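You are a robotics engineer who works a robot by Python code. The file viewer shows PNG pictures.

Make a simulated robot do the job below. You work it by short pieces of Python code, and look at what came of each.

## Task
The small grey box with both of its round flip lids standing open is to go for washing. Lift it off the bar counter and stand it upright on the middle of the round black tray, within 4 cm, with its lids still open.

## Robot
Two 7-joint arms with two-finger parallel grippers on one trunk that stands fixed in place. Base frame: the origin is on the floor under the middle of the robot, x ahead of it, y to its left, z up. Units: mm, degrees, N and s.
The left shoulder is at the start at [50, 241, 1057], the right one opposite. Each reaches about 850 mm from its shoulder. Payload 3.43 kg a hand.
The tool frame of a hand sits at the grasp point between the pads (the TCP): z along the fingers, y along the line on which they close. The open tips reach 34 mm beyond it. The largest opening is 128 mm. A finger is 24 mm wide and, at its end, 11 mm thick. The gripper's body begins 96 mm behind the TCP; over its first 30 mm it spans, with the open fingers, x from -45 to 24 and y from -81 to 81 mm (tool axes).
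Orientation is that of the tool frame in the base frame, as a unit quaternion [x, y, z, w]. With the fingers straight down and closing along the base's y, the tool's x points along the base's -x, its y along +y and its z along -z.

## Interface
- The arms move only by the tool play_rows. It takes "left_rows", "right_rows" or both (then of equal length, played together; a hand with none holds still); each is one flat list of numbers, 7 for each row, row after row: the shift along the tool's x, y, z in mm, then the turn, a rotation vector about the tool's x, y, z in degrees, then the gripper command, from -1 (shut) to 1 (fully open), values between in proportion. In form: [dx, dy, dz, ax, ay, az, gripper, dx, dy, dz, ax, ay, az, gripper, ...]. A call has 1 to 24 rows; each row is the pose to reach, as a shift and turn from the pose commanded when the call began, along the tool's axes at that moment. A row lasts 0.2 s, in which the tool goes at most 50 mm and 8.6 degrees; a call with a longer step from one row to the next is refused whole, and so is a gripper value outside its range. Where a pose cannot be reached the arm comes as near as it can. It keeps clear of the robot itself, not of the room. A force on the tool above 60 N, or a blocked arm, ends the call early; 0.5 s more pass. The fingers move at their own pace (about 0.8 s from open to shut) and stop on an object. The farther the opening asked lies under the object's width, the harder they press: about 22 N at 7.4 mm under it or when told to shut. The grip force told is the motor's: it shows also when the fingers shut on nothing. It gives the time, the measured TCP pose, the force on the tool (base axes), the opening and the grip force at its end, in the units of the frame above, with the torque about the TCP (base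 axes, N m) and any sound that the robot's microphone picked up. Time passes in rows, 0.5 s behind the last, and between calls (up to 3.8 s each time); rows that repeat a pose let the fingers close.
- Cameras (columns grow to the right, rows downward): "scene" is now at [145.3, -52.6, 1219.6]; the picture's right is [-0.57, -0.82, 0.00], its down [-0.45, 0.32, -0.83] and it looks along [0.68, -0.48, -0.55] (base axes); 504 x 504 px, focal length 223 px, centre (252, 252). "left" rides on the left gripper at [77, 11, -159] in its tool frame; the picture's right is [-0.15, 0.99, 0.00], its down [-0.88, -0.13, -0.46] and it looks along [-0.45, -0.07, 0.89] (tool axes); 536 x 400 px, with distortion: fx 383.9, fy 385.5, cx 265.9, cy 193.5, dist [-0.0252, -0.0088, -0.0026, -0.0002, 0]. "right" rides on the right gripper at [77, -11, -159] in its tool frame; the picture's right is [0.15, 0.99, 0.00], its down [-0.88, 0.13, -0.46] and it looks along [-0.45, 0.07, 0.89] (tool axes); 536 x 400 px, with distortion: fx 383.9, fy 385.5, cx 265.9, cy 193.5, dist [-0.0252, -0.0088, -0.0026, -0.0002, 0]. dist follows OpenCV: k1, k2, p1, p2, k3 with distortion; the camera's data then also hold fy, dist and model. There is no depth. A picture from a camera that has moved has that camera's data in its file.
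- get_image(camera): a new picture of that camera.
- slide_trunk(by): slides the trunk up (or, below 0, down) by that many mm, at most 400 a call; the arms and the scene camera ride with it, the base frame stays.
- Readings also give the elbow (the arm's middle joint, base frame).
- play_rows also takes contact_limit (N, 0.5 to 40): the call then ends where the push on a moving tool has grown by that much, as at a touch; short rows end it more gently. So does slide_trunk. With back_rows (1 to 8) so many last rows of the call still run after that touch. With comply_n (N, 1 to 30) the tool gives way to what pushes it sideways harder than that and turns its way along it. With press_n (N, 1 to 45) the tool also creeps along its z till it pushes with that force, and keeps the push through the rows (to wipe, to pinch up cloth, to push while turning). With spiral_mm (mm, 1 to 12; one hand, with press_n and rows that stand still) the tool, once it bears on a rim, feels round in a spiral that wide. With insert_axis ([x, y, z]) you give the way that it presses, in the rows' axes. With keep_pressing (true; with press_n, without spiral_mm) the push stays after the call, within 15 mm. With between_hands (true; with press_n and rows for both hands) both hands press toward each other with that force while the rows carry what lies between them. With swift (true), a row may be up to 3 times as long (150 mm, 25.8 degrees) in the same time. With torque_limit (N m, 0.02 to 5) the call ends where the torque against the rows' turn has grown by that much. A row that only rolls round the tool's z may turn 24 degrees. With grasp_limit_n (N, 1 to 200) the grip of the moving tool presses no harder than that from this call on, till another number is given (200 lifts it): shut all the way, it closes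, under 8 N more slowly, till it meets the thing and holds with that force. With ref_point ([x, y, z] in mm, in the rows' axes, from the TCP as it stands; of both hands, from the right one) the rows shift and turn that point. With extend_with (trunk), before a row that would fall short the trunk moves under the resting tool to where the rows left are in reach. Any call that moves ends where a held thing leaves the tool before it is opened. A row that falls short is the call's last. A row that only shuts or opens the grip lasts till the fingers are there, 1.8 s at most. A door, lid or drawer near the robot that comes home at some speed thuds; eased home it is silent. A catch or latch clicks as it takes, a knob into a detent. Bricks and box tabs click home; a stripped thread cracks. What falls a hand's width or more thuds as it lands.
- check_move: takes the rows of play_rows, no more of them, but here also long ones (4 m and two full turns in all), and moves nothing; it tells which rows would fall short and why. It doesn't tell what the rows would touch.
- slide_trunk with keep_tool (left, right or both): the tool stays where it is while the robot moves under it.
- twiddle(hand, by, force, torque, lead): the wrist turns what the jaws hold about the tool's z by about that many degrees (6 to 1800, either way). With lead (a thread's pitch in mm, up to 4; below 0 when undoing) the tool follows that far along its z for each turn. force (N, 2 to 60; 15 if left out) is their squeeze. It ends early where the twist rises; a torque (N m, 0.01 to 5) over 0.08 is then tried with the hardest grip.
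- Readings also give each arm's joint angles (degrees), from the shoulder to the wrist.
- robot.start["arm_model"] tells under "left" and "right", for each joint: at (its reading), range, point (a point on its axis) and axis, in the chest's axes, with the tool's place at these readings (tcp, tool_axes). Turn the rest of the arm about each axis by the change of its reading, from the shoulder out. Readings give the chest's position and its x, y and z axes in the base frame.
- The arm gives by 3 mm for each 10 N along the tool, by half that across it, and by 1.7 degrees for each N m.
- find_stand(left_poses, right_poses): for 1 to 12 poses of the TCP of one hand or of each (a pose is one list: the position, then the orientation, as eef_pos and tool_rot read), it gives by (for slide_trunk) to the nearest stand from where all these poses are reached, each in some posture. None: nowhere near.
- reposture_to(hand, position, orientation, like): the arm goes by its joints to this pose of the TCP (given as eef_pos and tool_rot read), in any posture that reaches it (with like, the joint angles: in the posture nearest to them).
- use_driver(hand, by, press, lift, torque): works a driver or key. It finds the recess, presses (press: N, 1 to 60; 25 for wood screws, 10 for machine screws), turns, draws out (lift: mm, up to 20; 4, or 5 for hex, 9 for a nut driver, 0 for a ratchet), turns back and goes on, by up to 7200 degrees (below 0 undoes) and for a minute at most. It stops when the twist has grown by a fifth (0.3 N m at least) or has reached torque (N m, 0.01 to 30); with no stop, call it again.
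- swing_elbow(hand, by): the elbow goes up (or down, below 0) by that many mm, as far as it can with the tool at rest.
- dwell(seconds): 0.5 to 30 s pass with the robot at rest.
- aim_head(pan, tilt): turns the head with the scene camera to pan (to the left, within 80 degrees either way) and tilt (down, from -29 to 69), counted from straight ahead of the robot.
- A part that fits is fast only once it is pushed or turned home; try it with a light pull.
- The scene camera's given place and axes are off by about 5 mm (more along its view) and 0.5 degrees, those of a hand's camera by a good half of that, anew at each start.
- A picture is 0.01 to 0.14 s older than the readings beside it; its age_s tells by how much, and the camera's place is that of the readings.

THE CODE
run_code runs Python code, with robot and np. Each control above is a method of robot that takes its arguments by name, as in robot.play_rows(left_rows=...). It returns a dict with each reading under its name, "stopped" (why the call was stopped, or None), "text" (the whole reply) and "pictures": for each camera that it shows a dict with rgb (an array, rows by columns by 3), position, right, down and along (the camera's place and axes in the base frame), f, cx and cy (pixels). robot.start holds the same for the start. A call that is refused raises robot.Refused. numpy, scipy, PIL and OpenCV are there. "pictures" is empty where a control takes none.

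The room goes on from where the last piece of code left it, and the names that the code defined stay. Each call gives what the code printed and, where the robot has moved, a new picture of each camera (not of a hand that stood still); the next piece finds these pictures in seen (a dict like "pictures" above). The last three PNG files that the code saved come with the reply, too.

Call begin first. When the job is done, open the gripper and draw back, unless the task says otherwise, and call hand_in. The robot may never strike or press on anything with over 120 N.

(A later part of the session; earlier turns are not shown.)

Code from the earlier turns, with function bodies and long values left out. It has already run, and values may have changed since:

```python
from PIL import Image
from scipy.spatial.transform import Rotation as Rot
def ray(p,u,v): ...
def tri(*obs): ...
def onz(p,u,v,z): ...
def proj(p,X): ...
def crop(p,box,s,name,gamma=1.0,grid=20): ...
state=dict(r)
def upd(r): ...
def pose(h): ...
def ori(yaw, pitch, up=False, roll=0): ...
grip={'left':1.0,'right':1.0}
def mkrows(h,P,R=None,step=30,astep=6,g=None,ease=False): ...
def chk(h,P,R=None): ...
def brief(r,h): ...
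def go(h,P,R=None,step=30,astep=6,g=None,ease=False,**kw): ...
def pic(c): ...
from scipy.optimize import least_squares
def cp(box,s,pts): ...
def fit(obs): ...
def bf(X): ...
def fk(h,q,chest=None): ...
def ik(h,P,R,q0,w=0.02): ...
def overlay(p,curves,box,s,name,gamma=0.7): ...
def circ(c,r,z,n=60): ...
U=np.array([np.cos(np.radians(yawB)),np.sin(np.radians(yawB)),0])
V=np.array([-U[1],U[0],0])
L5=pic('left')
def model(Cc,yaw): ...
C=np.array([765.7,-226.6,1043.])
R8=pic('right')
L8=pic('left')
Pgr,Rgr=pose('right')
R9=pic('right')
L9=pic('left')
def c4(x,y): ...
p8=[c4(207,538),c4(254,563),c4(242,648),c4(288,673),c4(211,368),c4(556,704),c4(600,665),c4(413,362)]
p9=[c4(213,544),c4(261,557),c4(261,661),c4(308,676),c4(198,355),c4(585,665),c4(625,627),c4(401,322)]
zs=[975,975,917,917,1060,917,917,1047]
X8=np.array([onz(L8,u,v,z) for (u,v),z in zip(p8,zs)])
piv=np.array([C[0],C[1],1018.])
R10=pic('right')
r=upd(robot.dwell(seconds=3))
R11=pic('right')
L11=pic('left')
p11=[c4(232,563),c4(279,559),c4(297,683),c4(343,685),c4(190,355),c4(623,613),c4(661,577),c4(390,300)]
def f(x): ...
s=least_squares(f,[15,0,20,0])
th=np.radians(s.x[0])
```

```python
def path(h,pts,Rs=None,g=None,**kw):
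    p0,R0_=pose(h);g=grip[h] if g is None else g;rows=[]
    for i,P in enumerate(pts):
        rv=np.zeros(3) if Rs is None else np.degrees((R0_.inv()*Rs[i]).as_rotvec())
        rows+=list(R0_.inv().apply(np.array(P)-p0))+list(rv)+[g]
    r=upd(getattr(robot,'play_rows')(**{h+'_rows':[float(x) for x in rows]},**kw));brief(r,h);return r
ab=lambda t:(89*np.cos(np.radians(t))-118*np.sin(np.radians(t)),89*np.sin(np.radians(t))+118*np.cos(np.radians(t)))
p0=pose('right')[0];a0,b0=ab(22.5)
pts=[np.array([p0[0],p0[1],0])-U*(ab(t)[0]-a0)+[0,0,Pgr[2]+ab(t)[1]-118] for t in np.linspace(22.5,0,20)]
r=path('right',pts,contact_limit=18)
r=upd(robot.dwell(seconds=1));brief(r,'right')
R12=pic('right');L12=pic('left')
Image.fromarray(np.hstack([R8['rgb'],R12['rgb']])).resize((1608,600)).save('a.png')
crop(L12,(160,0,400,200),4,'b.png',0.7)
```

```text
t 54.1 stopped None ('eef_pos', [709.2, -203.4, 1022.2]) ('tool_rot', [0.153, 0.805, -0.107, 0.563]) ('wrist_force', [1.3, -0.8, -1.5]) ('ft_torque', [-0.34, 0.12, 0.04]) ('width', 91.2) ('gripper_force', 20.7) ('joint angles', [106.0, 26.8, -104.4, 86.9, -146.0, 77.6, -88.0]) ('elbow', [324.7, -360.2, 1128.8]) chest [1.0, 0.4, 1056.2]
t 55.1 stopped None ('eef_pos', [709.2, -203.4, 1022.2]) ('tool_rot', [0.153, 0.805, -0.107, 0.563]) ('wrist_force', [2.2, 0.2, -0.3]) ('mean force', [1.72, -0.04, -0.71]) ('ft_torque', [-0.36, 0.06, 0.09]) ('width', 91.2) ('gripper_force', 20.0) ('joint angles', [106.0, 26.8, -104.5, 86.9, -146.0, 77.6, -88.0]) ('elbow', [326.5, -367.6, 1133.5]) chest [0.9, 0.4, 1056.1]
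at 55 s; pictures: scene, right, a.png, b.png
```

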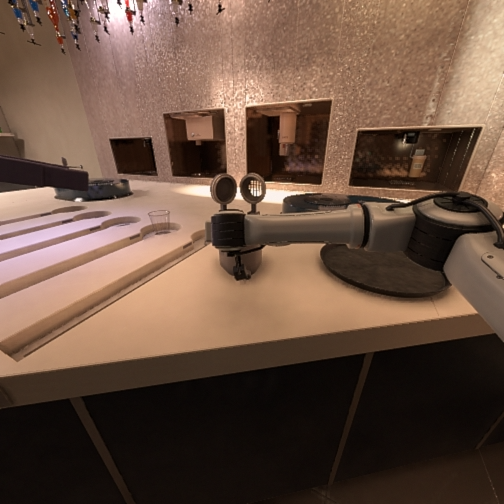

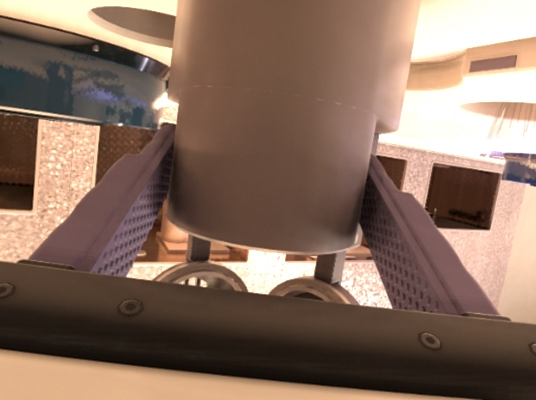

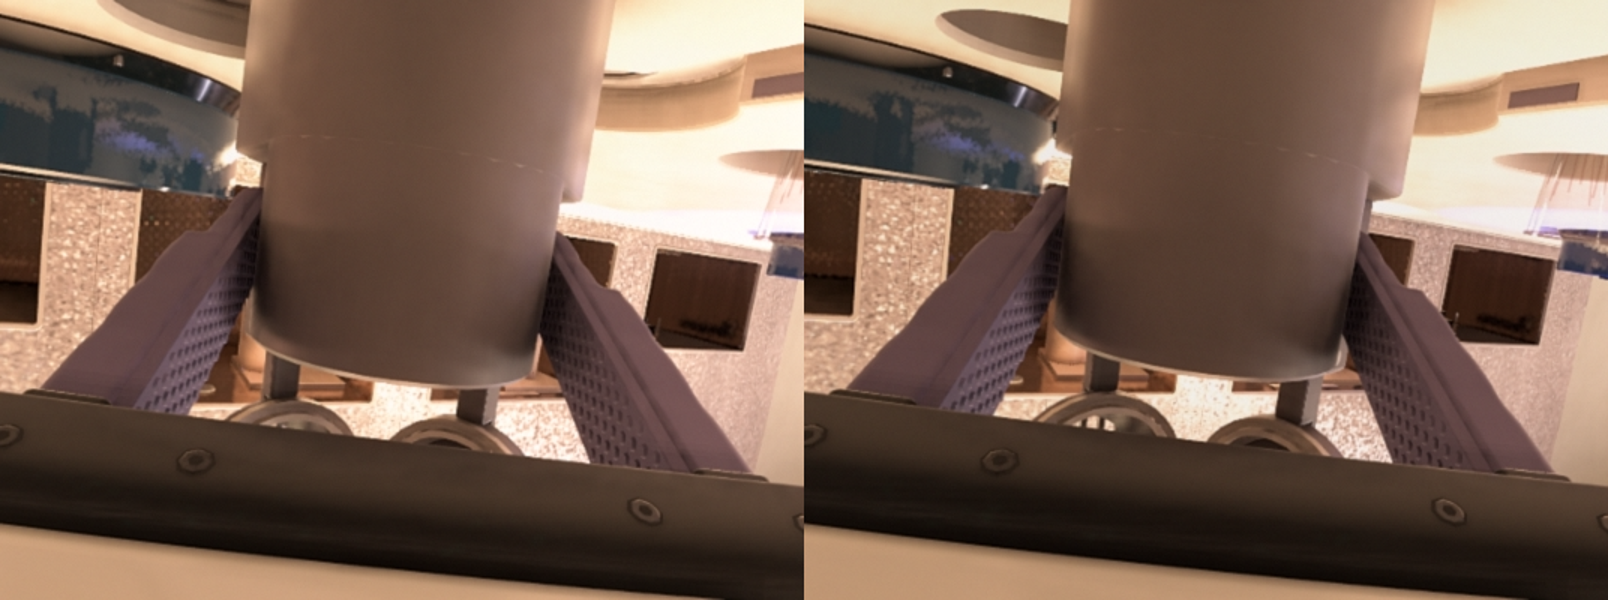

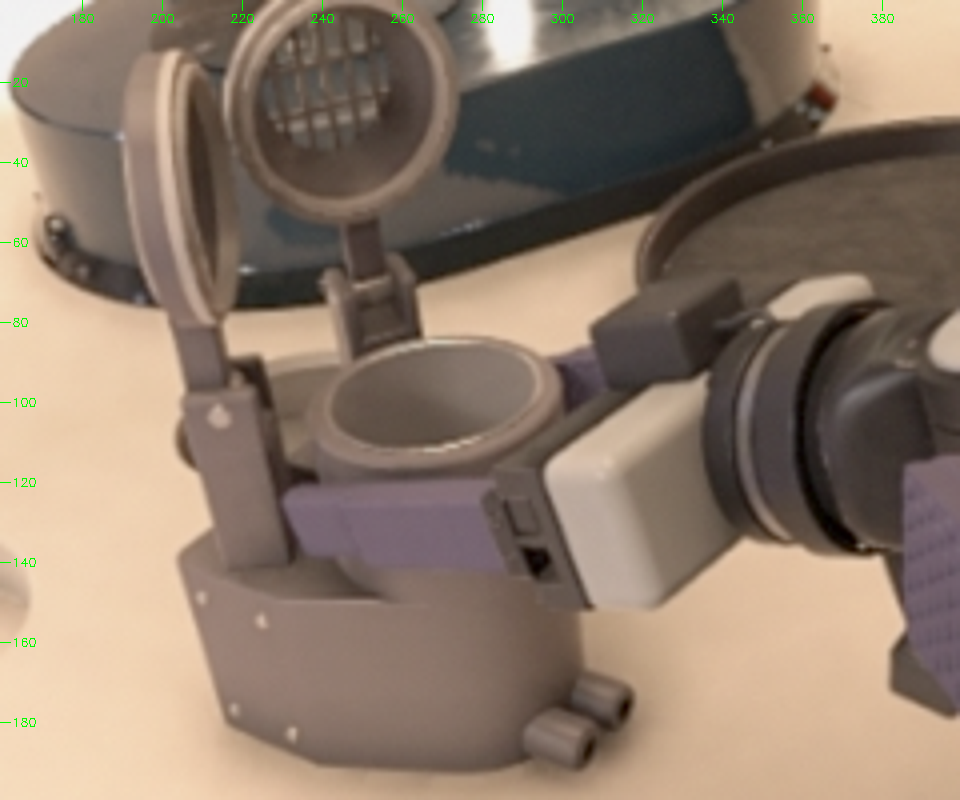

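```python
rows=[]
for g in [0.33,0.37,0.41,0.45,0.5,0.6,0.8,1,1]: rows+=[0,0,0,0,0,0,g]
r=upd(robot.play_rows(right_rows=rows));grip['right']=1;brief(r,'right')
R13a=pic('right')
r=go('right',pose('right')[0]-90*U,None,step=12)
R13=pic('right');L13=pic('left')
C=pose('right')[0]+98*U;C[2]=1043;print(C)
overlay(R13,model(C,-16),(150,0,400,300),4,'a.png')
overlay(L13,model(C,-16),(160,0,360,200),5,'b.png')
```

```text
t 58.5 stopped None ('eef_pos', [709.2, -203.4, 1022.0]) ('tool_rot', [0.154, 0.805, -0.109, 0.562]) ('wrist_force', [-0.1, 0.1, 0.0]) ('mean force', [-0.28, 0.0, -0.85]) ('ft_torque', [0.01, 0.0, -0.01]) ('width', 127.5) ('gripper_force', 0.1) ('joint angles', [106.0, 26.6, -104.5, 86.7, -146.0, 77.7, -88.0]) ('elbow', [323.7, -363.0, 1131.4]) chest [-0.2, -0.3, 1056.1]
t 60.5 stopped None ('eef_pos', [622.1, -170.3, 1023.4]) ('tool_rot', [0.153, 0.805, -0.108, 0.563]) ('wrist_force', [0.1, -0.1, -0.1]) ('ft_torque', [-0.03, 0.02, -0.01]) ('width', 127.5) ('gripper_force', 0.0) ('joint angles', [108.7, 28.2, -103.4, 105.8, -144.5, 92.8, -80.2]) ('elbow', [320.1, -372.2, 1144.5]) chest [-0.3, -0.3, 1056.1]
[ 713.5908818  -205.42005906 1043.        ]
at 60 s; pictures: scene, right, a.png, b.png
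```

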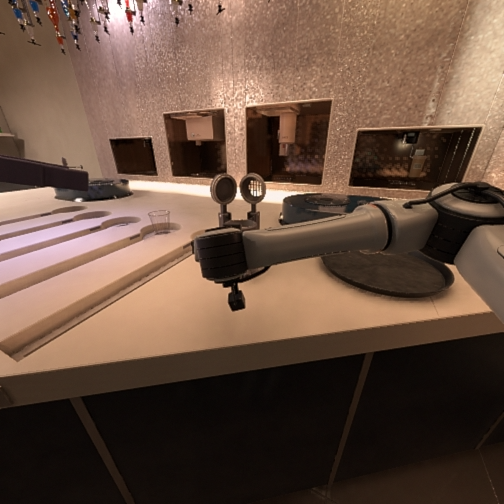

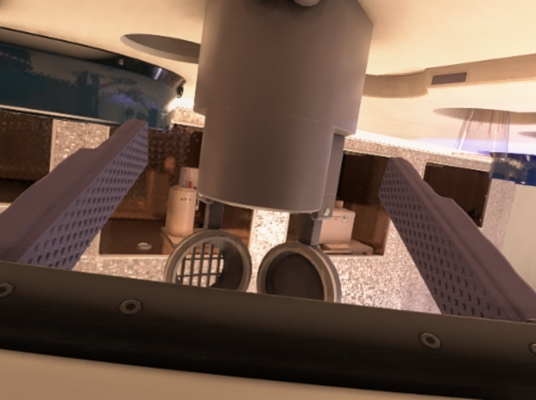

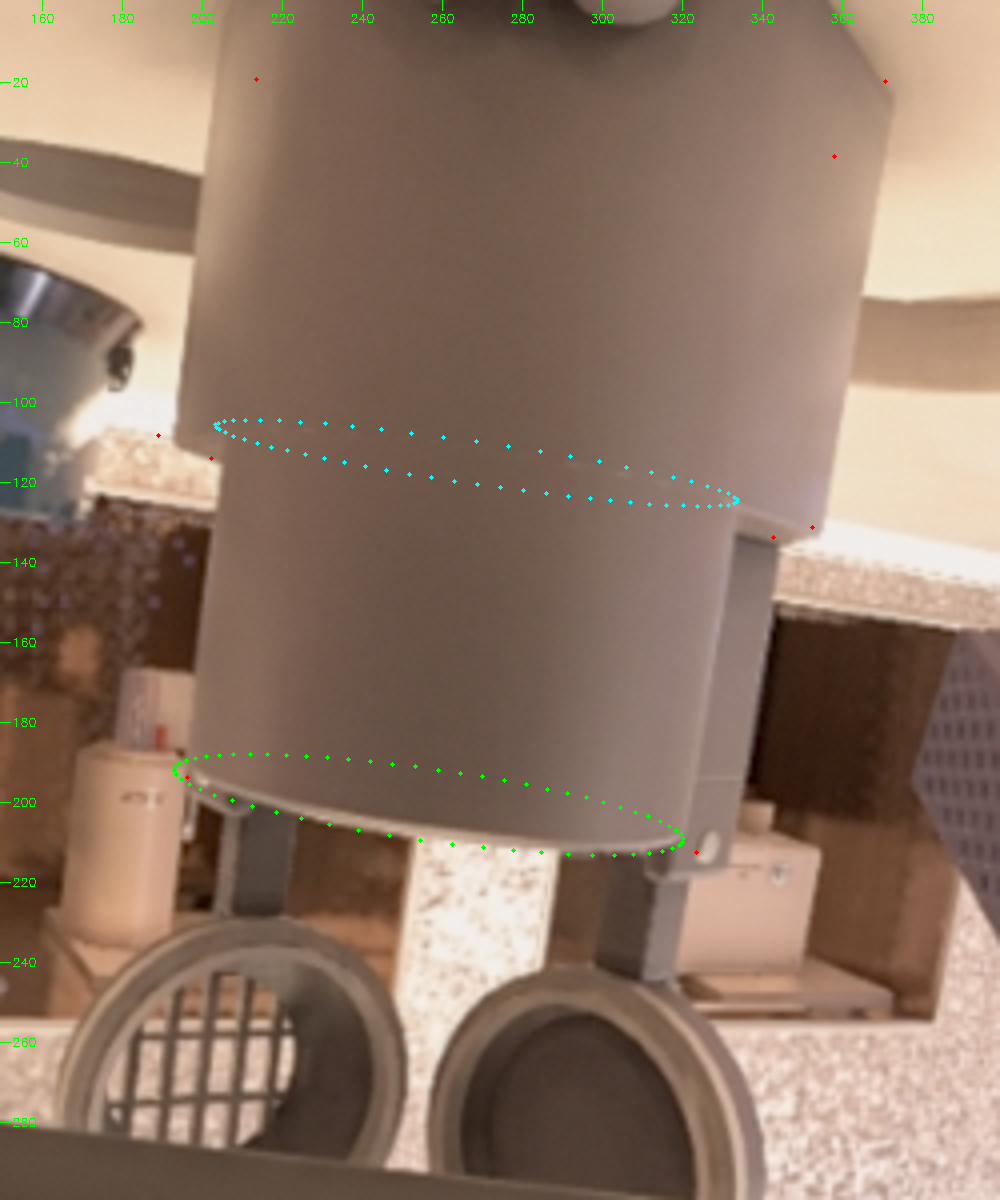

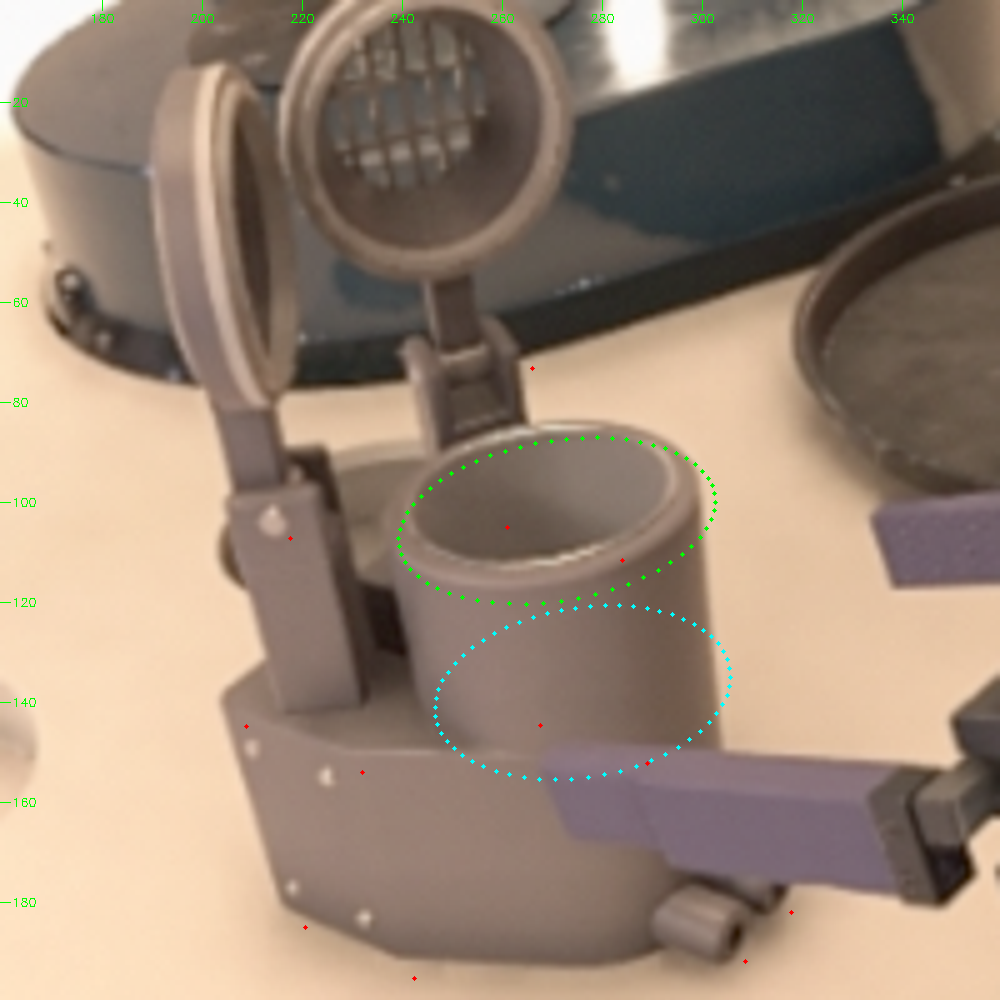

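```python
f5=cp((140,0),5,[(262,671),(323,702),(307,807),(365,840),(269,459),(704,874)])+[(243.9,88.6)]
f13=cp((160,0),5,[(251,747),(327,776),(293,887),(364,917),(272,519),(735,932),(543,497)])
z5=[975,975,917,917,1060,917,1047]
Cold=np.array([765.7,-226.6,0])
XB=np.array([Rot.from_euler('z',21,degrees=True).apply(onz(L5,u,v,z)-Cold) for (u,v),z in zip(f5,z5)]);print(XB.round(1))
def f(x): return (proj(L13,Rot.from_euler('z',x[2],degrees=True).apply(XB)+[x[0],x[1],0])-np.array(f13)).ravel()
s=least_squares(f,[718,-205,-15]);print(s.x.round(1),s.fun.round(1))
C=np.array([s.x[0],s.x[1],1043]);yawB=s.x[2]
overlay(R13,model(C,yawB),(150,0,400,300),4,'a.png')
U=np.array([np.cos(np.radians(yawB)),np.sin(np.radians(yawB)),0]);V=np.array([-U[1],U[0],0])
Rg=ori(yawB,42);zt=Rg.apply([0,0,1])
tip=np.array([C[0],C[1],1000])+34.5*U
Pg=tip-34*zt;print(bf(Pg))
print(ik('right',Pg,Rg,np.array(state['right_joint angles'])))
print(chk('right',Pg-90*U+[0,0,15],Rg))
```

```text
[[ 8.120e+01  6.410e+01  9.750e+02]
 [ 4.810e+01  6.420e+01  9.750e+02]
 [ 8.120e+01  6.370e+01  9.170e+02]
 [ 4.840e+01  6.400e+01  9.170e+02]
 [ 4.610e+01  5.900e+01  1.060e+03]
 [-6.270e+01  1.080e+01  9.170e+02]
 [ 2.000e+00 -1.000e+00  1.047e+03]]
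[ 717.8 -207.3  -15.7] [-0.2 -0.3 -0.4 -0.1 -0.1 -0.4 -0.2  0.   1.   0.7  0.4  0.2 -0.7 -0.2]
[   9.2    0.  1022.8]
(array([ 110.,   24., -100.,   68., -115.,   70., -116.]), np.float64(0.0), array([ 325., -350., 1150.]))
every row is in reach
at 60 s; pictures: scene, a.png
```

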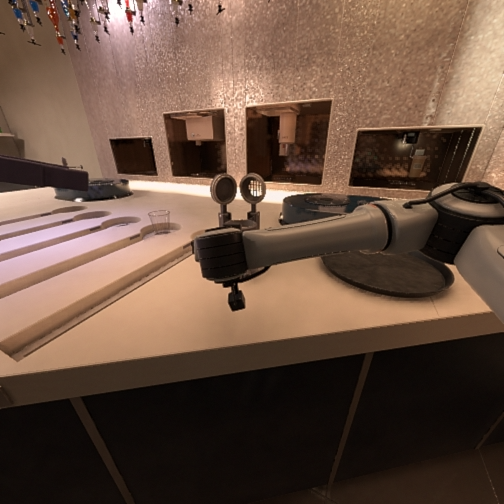

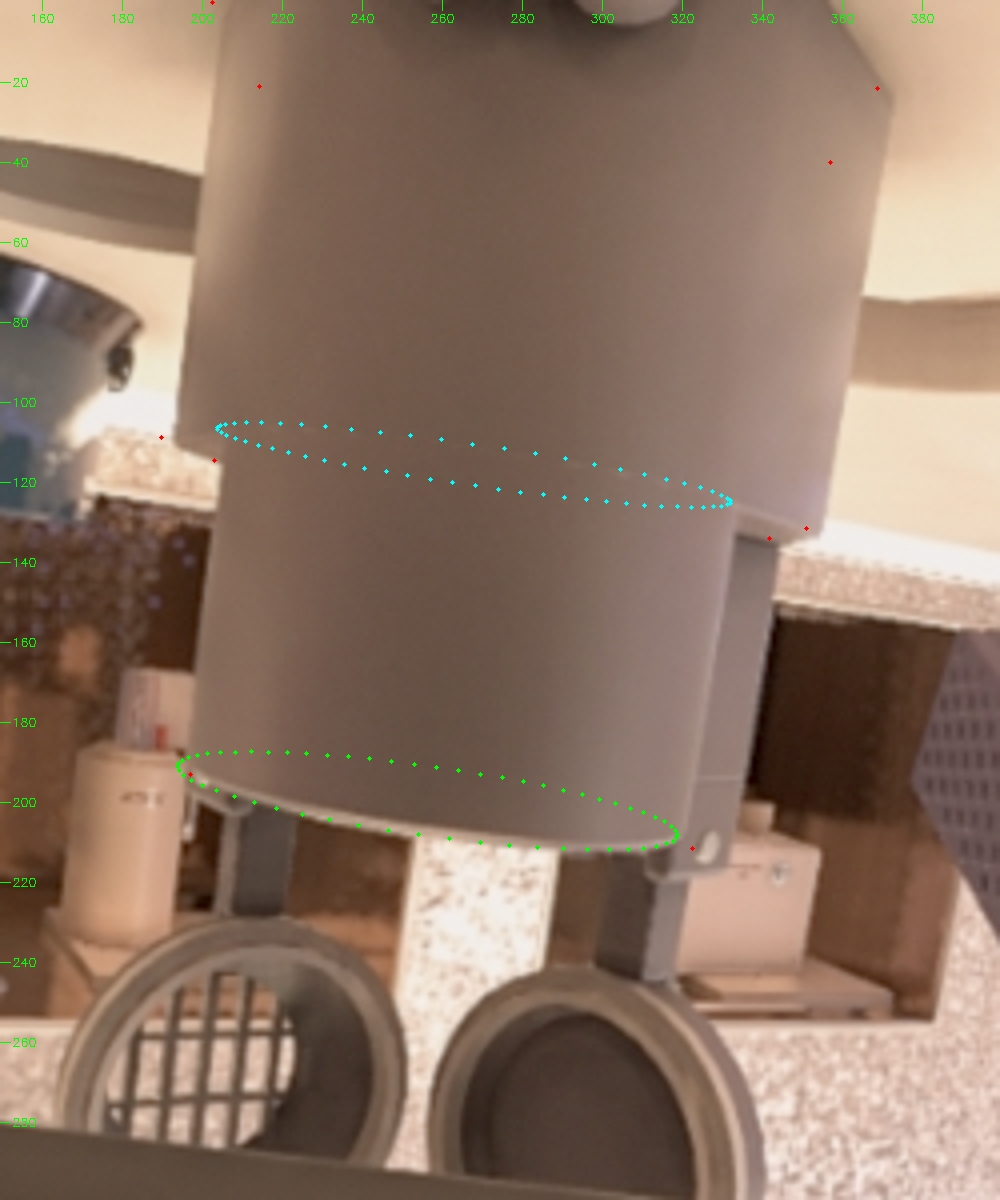

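```python
C=np.array([718.2,-205.6,1043]);yawB=-15.2
U=np.array([np.cos(np.radians(yawB)),np.sin(np.radians(yawB)),0]);V=np.array([-U[1],U[0],0])
Rg=ori(yawB,42);zt=Rg.apply([0,0,1])
Pg=np.array([C[0],C[1],1000])+34.5*U-34*zt
r=go('right',Pg-100*U+[0,0,10],Rg,step=12,astep=3)
r=go('right',Pg-12*U+[0,0,1],Rg,step=8,contact_limit=3)
print(bf(pose('right')[0]))
R14=pic('right');L14=pic('left')
overlay(R14,model(C,yawB),(100,0,440,310),3,'a.png')
crop(L14,(180,30,340,190),6,'b.png',0.7)
```

```text
t 62.4 stopped None ('eef_pos', [633.8, -182.1, 1031.1]) ('tool_rot', [0.12, 0.906, -0.05, 0.402]) ('wrist_force', [0.0, -0.8, -0.6]) ('ft_torque', [-0.04, 0.01, -0.02]) ('width', 127.5) ('gripper_force', 0.0) ('joint angles', [110.9, 32.6, -94.0, 93.7, -118.3, 83.8, -103.6]) ('elbow', [303.7, -390.2, 1152.6]) chest [-0.2, -0.3, 1056.1]
t 66.3 stopped None ('eef_pos', [713.1, -203.6, 1025.0]) ('tool_rot', [0.121, 0.906, -0.054, 0.402]) ('wrist_force', [0.0, 0.2, 0.7]) ('ft_torque', [0.03, 0.0, 0.02]) ('width', 127.5) ('gripper_force', 0.0) ('joint angles', [107.1, 26.0, -94.7, 71.6, -118.5, 74.5, -115.8]) ('elbow', [325.4, -359.3, 1139.5]) chest [-0.2, -0.3, 1056.1]
[-5.400e+00  6.000e-01  1.025e+03]
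at 66 s; pictures: scene, right, a.png, b.png
```

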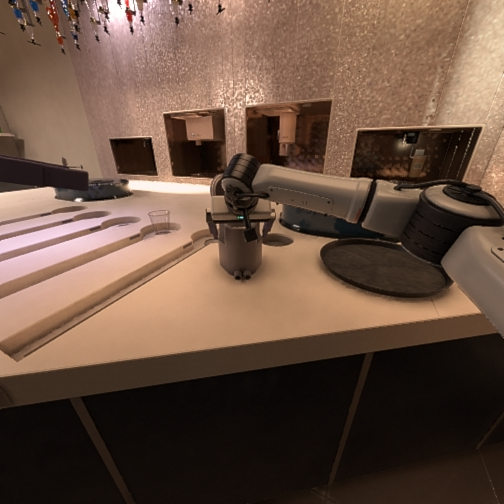

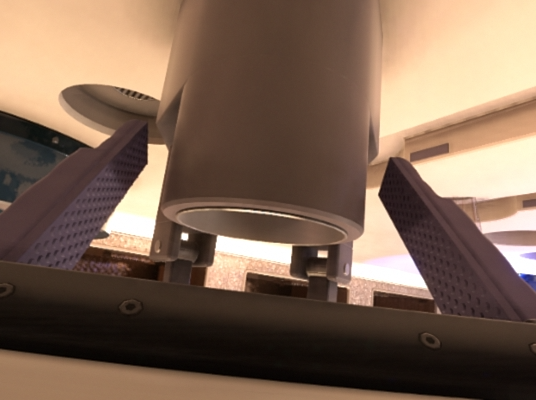

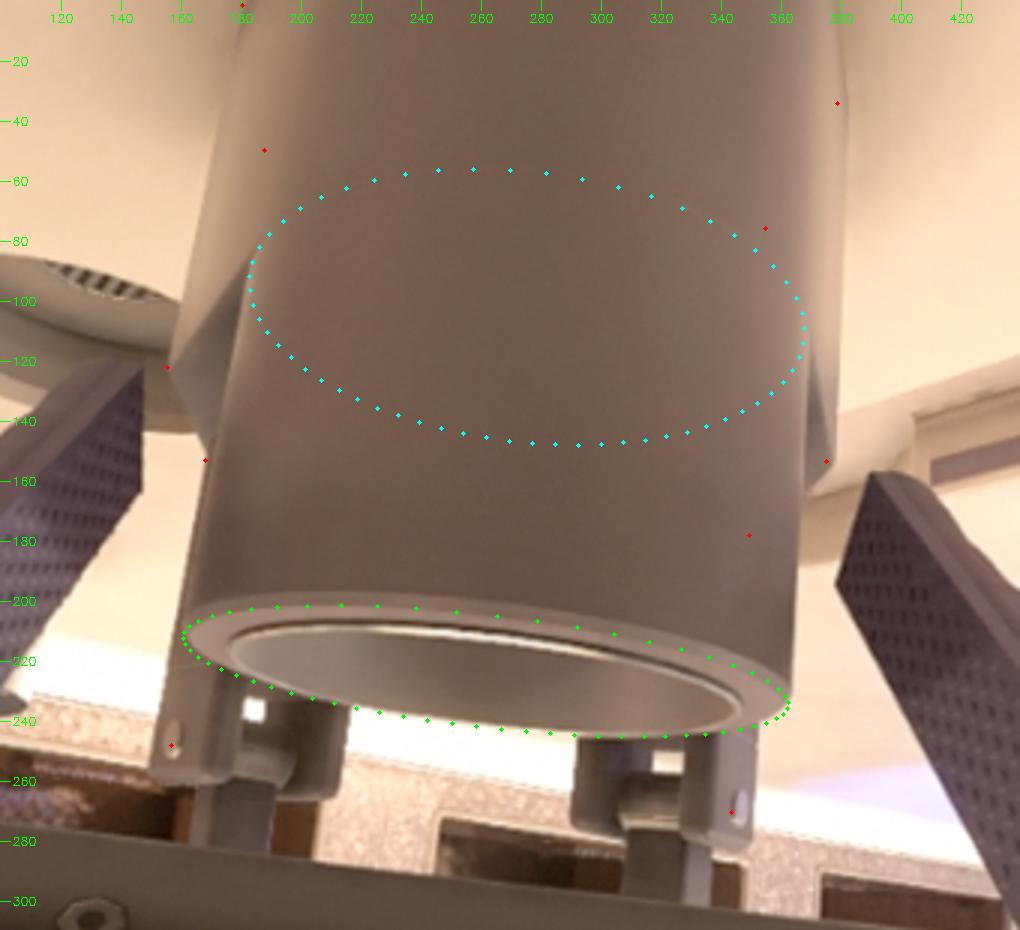

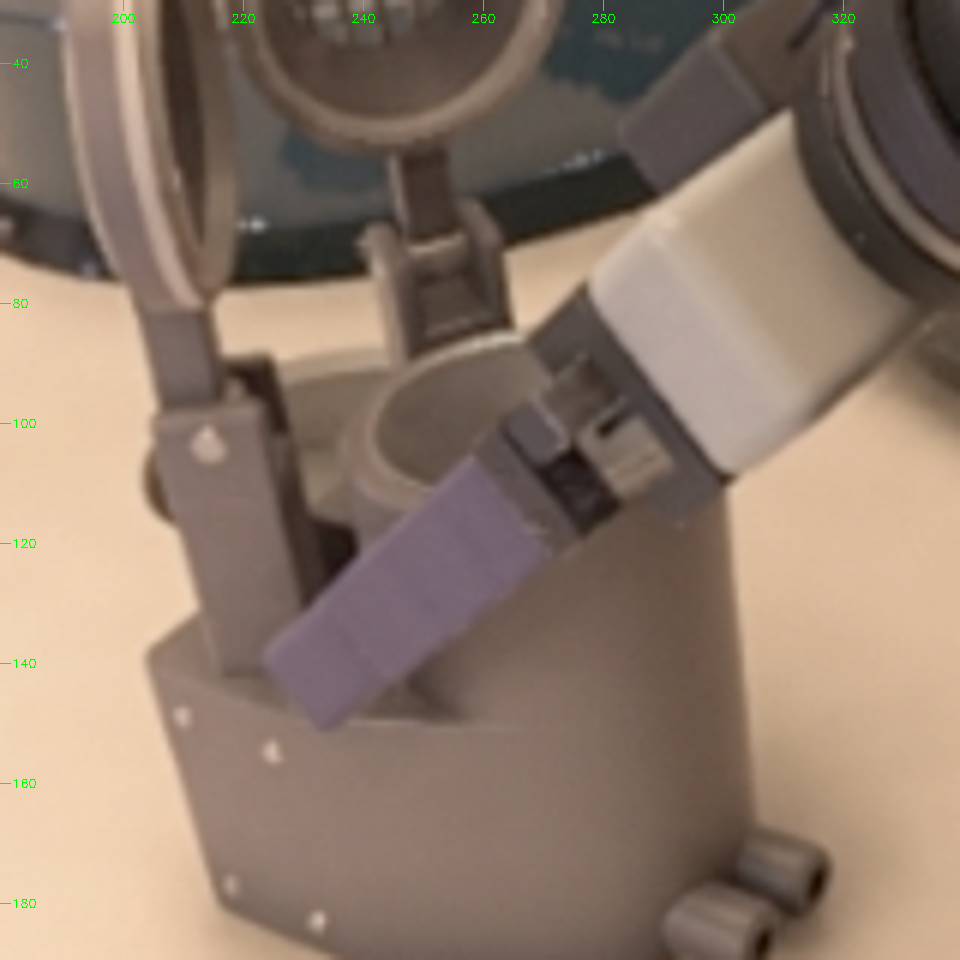

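```python
rows=[]
for g in [0.85,0.7,0.6,0.53,0.49,0.47,0.47]: rows+=[0,0,0,0,0,0,g]
r=upd(robot.play_rows(right_rows=rows));grip['right']=0.47;brief(r,'right')
r=go('right',Pg-8*U,None,step=2,contact_limit=3)
print(bf(pose('right')[0]))
L15a=pic('left')
r=go('right',Pg+3*U,None,step=0.8,contact_limit=2.5)
print(bf(pose('right')[0]))
R15=pic('right');L15=pic('left')
crop(L15a,(180,30,340,190),6,'a.png',0.7)
crop(L15,(180,30,340,190),6,'b.png',0.7)
```

```text
t 68.2 stopped None ('eef_pos', [713.0, -203.5, 1024.9]) ('tool_rot', [0.121, 0.906, -0.054, 0.402]) ('wrist_force', [-1.2, -0.2, -0.8]) ('mean force', [-0.14, -0.23, -0.04]) ('ft_torque', [0.01, -0.01, -0.02]) ('width', 93.7) ('gripper_force', 0.1) ('joint angles', [107.1, 26.0, -94.7, 71.7, -118.5, 74.5, -115.7]) ('elbow', [325.4, -359.3, 1139.5]) chest [-0.2, -0.3, 1056.1]
t 69.3 stopped None ('eef_pos', [719.7, -207.6, 1023.6]) ('tool_rot', [0.121, 0.906, -0.055, 0.401]) ('wrist_force', [0.5, -0.1, 0.2]) ('ft_torque', [0.0, 0.0, 0.01]) ('width', 93.7) ('gripper_force', 0.0) ('joint angles', [106.7, 25.5, -94.8, 70.0, -118.5, 73.6, -116.7]) ('elbow', [327.0, -357.2, 1137.2]) chest [-0.1, -0.3, 1056.1]
[   2.    -1.5 1023.6]
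t 71.1 stopped stopped in row 7 (right hand): the force on the tool changed by as much as was asked; the commanded pose now lies on the row's line, as far along as the tool got ('eef_pos', [724.2, -207.8, 1021.6]) ('tool_rot', [0.121, 0.906, -0.054, 0.402]) ('wrist_force', [-0.6, 0.4, -0.2]) ('ft_torque', [0.04, 0.02, 0.01]) ('width', 93.7) ('gripper_force', 0.1) ('joint angles', [106.5, 25.0, -94.8, 68.6, -118.4, 73.1, -117.4]) ('elbow', [328.4, -352.6, 1137.4]) chest [-0.2, -0.3, 1056.1]
[ 6.4000e+00 -5.0000e-01  1.0216e+03]
at 71 s; pictures: scene, right, a.png, b.png
```

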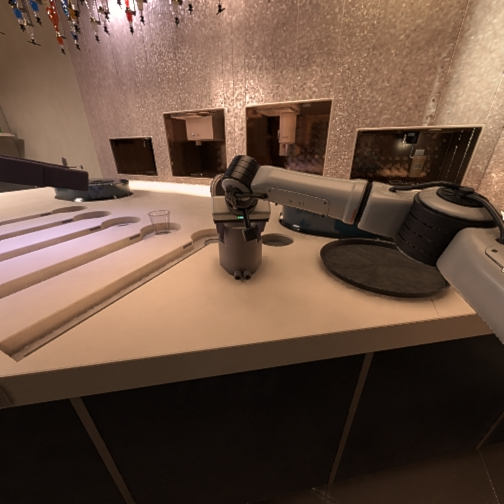

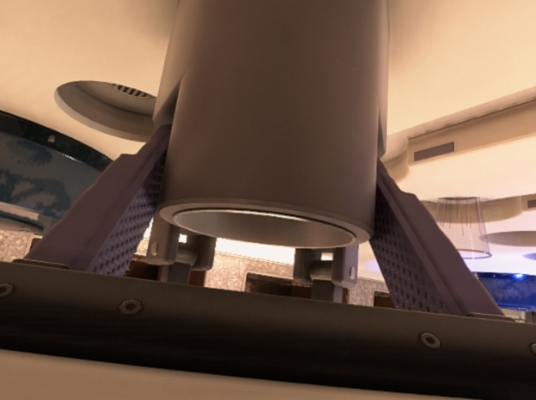

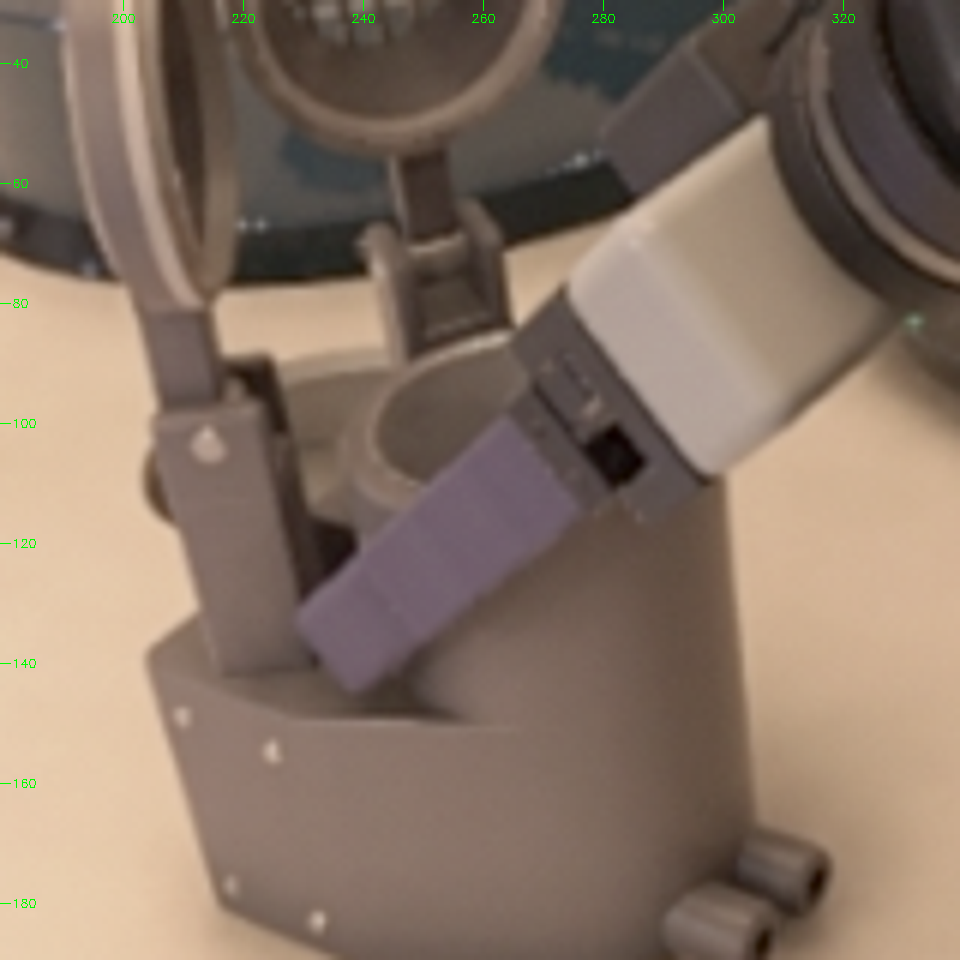

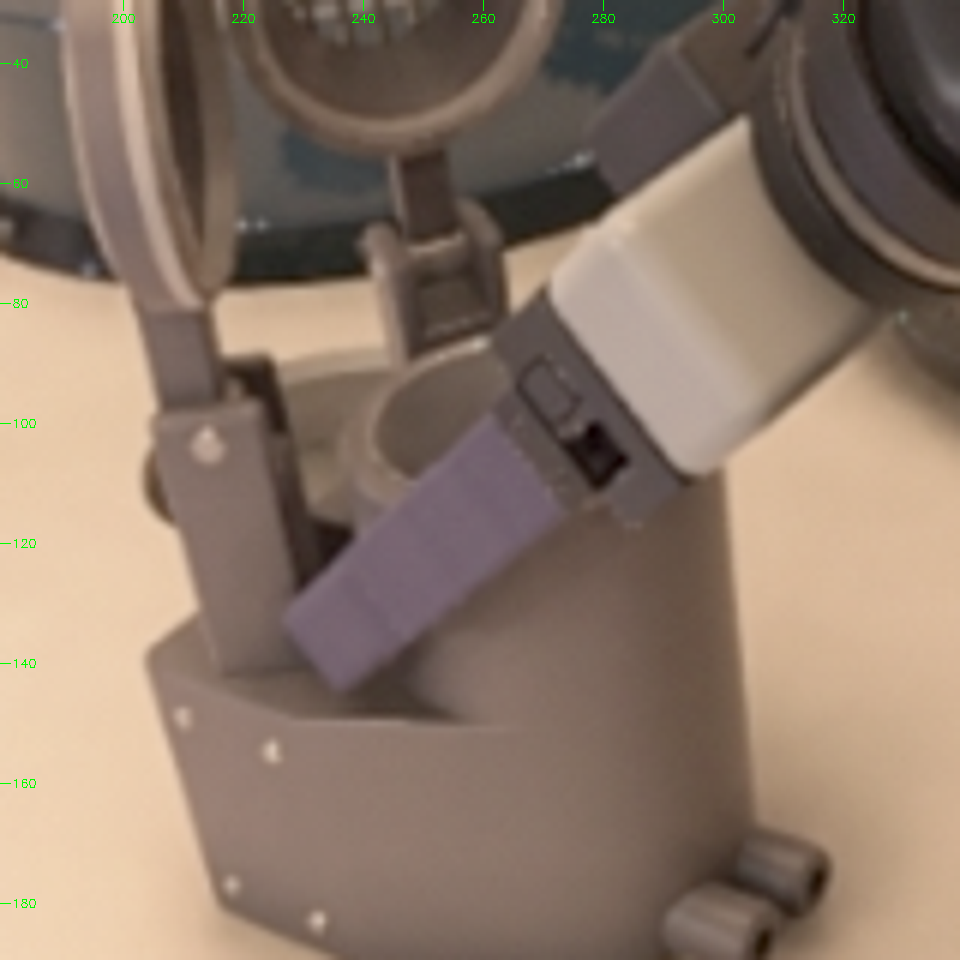

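```python
r=go('right',Pg+2*U,None,step=0.6,contact_limit=4)
print(bf(pose('right')[0]))
r=upd(robot.dwell(seconds=0.6));brief(r,'right')
R16=pic('right');L16=pic('left')
crop(L16,(180,30,340,190),6,'b.png',0.7)
```

```text
t 73.1 stopped None ('eef_pos', [727.5, -208.8, 1023.1]) ('tool_rot', [0.121, 0.907, -0.055, 0.401]) ('wrist_force', [-2.3, 0.7, -0.1]) ('ft_torque', [0.01, 0.0, 0.01]) ('width', 94.0) ('gripper_force', 0.9) ('joint angles', [106.5, 24.4, -94.7, 67.1, -118.1, 72.8, -118.3]) ('elbow', [328.1, -351.6, 1136.5]) chest [-0.4, -0.2, 1056.1]
[ 9.8000e+00 -6.0000e-01  1.0231e+03]
t 73.7 stopped None ('eef_pos', [727.5, -208.9, 1023.1]) ('tool_rot', [0.121, 0.907, -0.054, 0.401]) ('wrist_force', [-2.0, 0.9, -0.4]) ('mean force', [-2.03, 0.65, 0.01]) ('ft_torque', [-0.05, 0.06, 0.01]) ('width', 94.0) ('gripper_force', 1.2) ('joint angles', [106.4, 24.4, -94.7, 67.1, -118.1, 72.8, -118.3]) ('elbow', [328.1, -351.6, 1136.5]) chest [-0.4, -0.2, 1056.1]
at 74 s; pictures: scene, right, b.png
```

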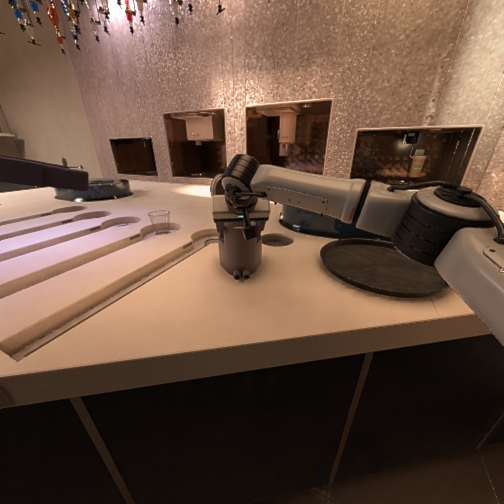

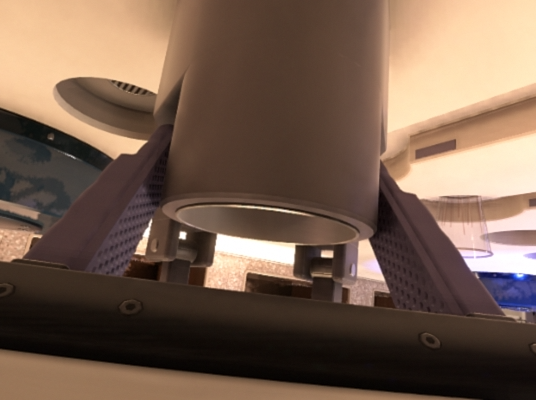

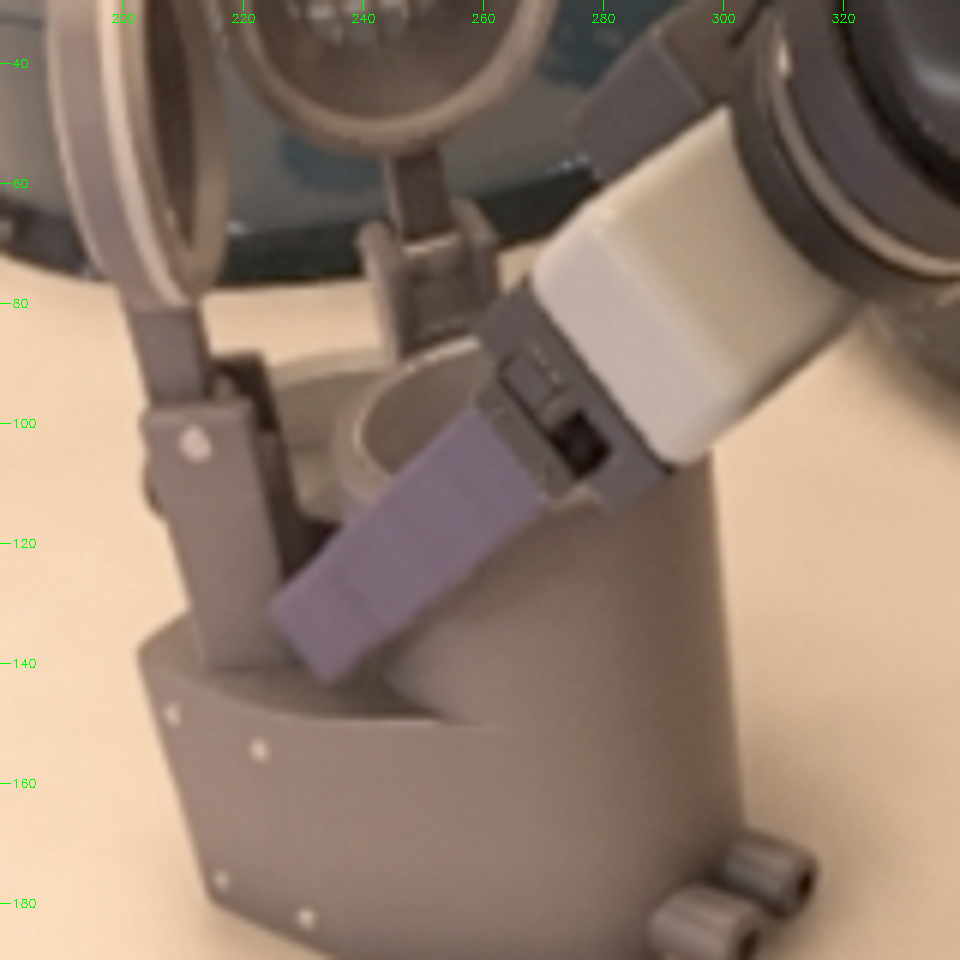

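```python
rows=[]
for g in [0.38,0.3,0.1,-1,-1]: rows+=[0,0,0,0,0,0,g]
r=upd(robot.play_rows(right_rows=rows));grip['right']=-1;brief(r,'right')
R17=pic('right');L17=pic('left');Pgr,Rgr=pose('right')
r=go('right',Pgr+[0,0,15],None,step=2)
r=upd(robot.dwell(seconds=1));brief(r,'right')
R18=pic('right');L18=pic('left')
Image.fromarray(np.hstack([R17['rgb'],R18['rgb']])).resize((1608,600)).save('a.png')
crop(L17,(160,0,360,200),5,'b.png',0.7)
crop(L18,(160,0,360,200),5,'c.png',0.7)
```

```text
t 75.1 stopped None ('eef_pos', [727.8, -209.2, 1023.2]) ('tool_rot', [0.12, 0.906, -0.053, 0.402]) ('wrist_force', [-0.6, 0.6, -0.7]) ('mean force', [-0.94, 0.3, 0.11]) ('ft_torque', [-0.01, 0.0, 0.01]) ('width', 91.6) ('gripper_force', 22.0) ('joint angles', [106.5, 24.5, -94.7, 67.4, -118.4, 72.7, -118.1]) ('elbow', [330.0, -353.8, 1139.5]) chest [-0.2, -0.3, 1056.1]
t 77.8 stopped None ('eef_pos', [727.6, -208.8, 1038.8]) ('tool_rot', [0.12, 0.907, -0.055, 0.4]) ('wrist_force', [-0.8, -0.7, -8.3]) ('ft_torque', [0.05, 0.28, 0.03]) ('width', 91.6) ('gripper_force', 21.6) ('joint angles', [107.8, 23.7, -94.1, 65.9, -117.1, 73.9, -119.7]) ('elbow', [326.4, -348.5, 1142.2]) chest [0.3, 0.3, 1057.9]
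t 78.8 stopped None ('eef_pos', [727.7, -208.7, 1039.3]) ('tool_rot', [0.12, 0.907, -0.055, 0.4]) ('wrist_force', [-0.7, 0.1, -9.1]) ('mean force', [-0.17, 0.04, -8.56]) ('ft_torque', [0.07, 0.26, -0.03]) ('width', 91.6) ('gripper_force', 22.2) ('joint angles', [107.8, 23.7, -94.0, 65.8, -117.1, 74.0, -119.8]) ('elbow', [327.8, -349.6, 1144.4]) chest [0.3, 0.3, 1057.9]
at 79 s; pictures: scene, right, a.png, b.png, c.png
```

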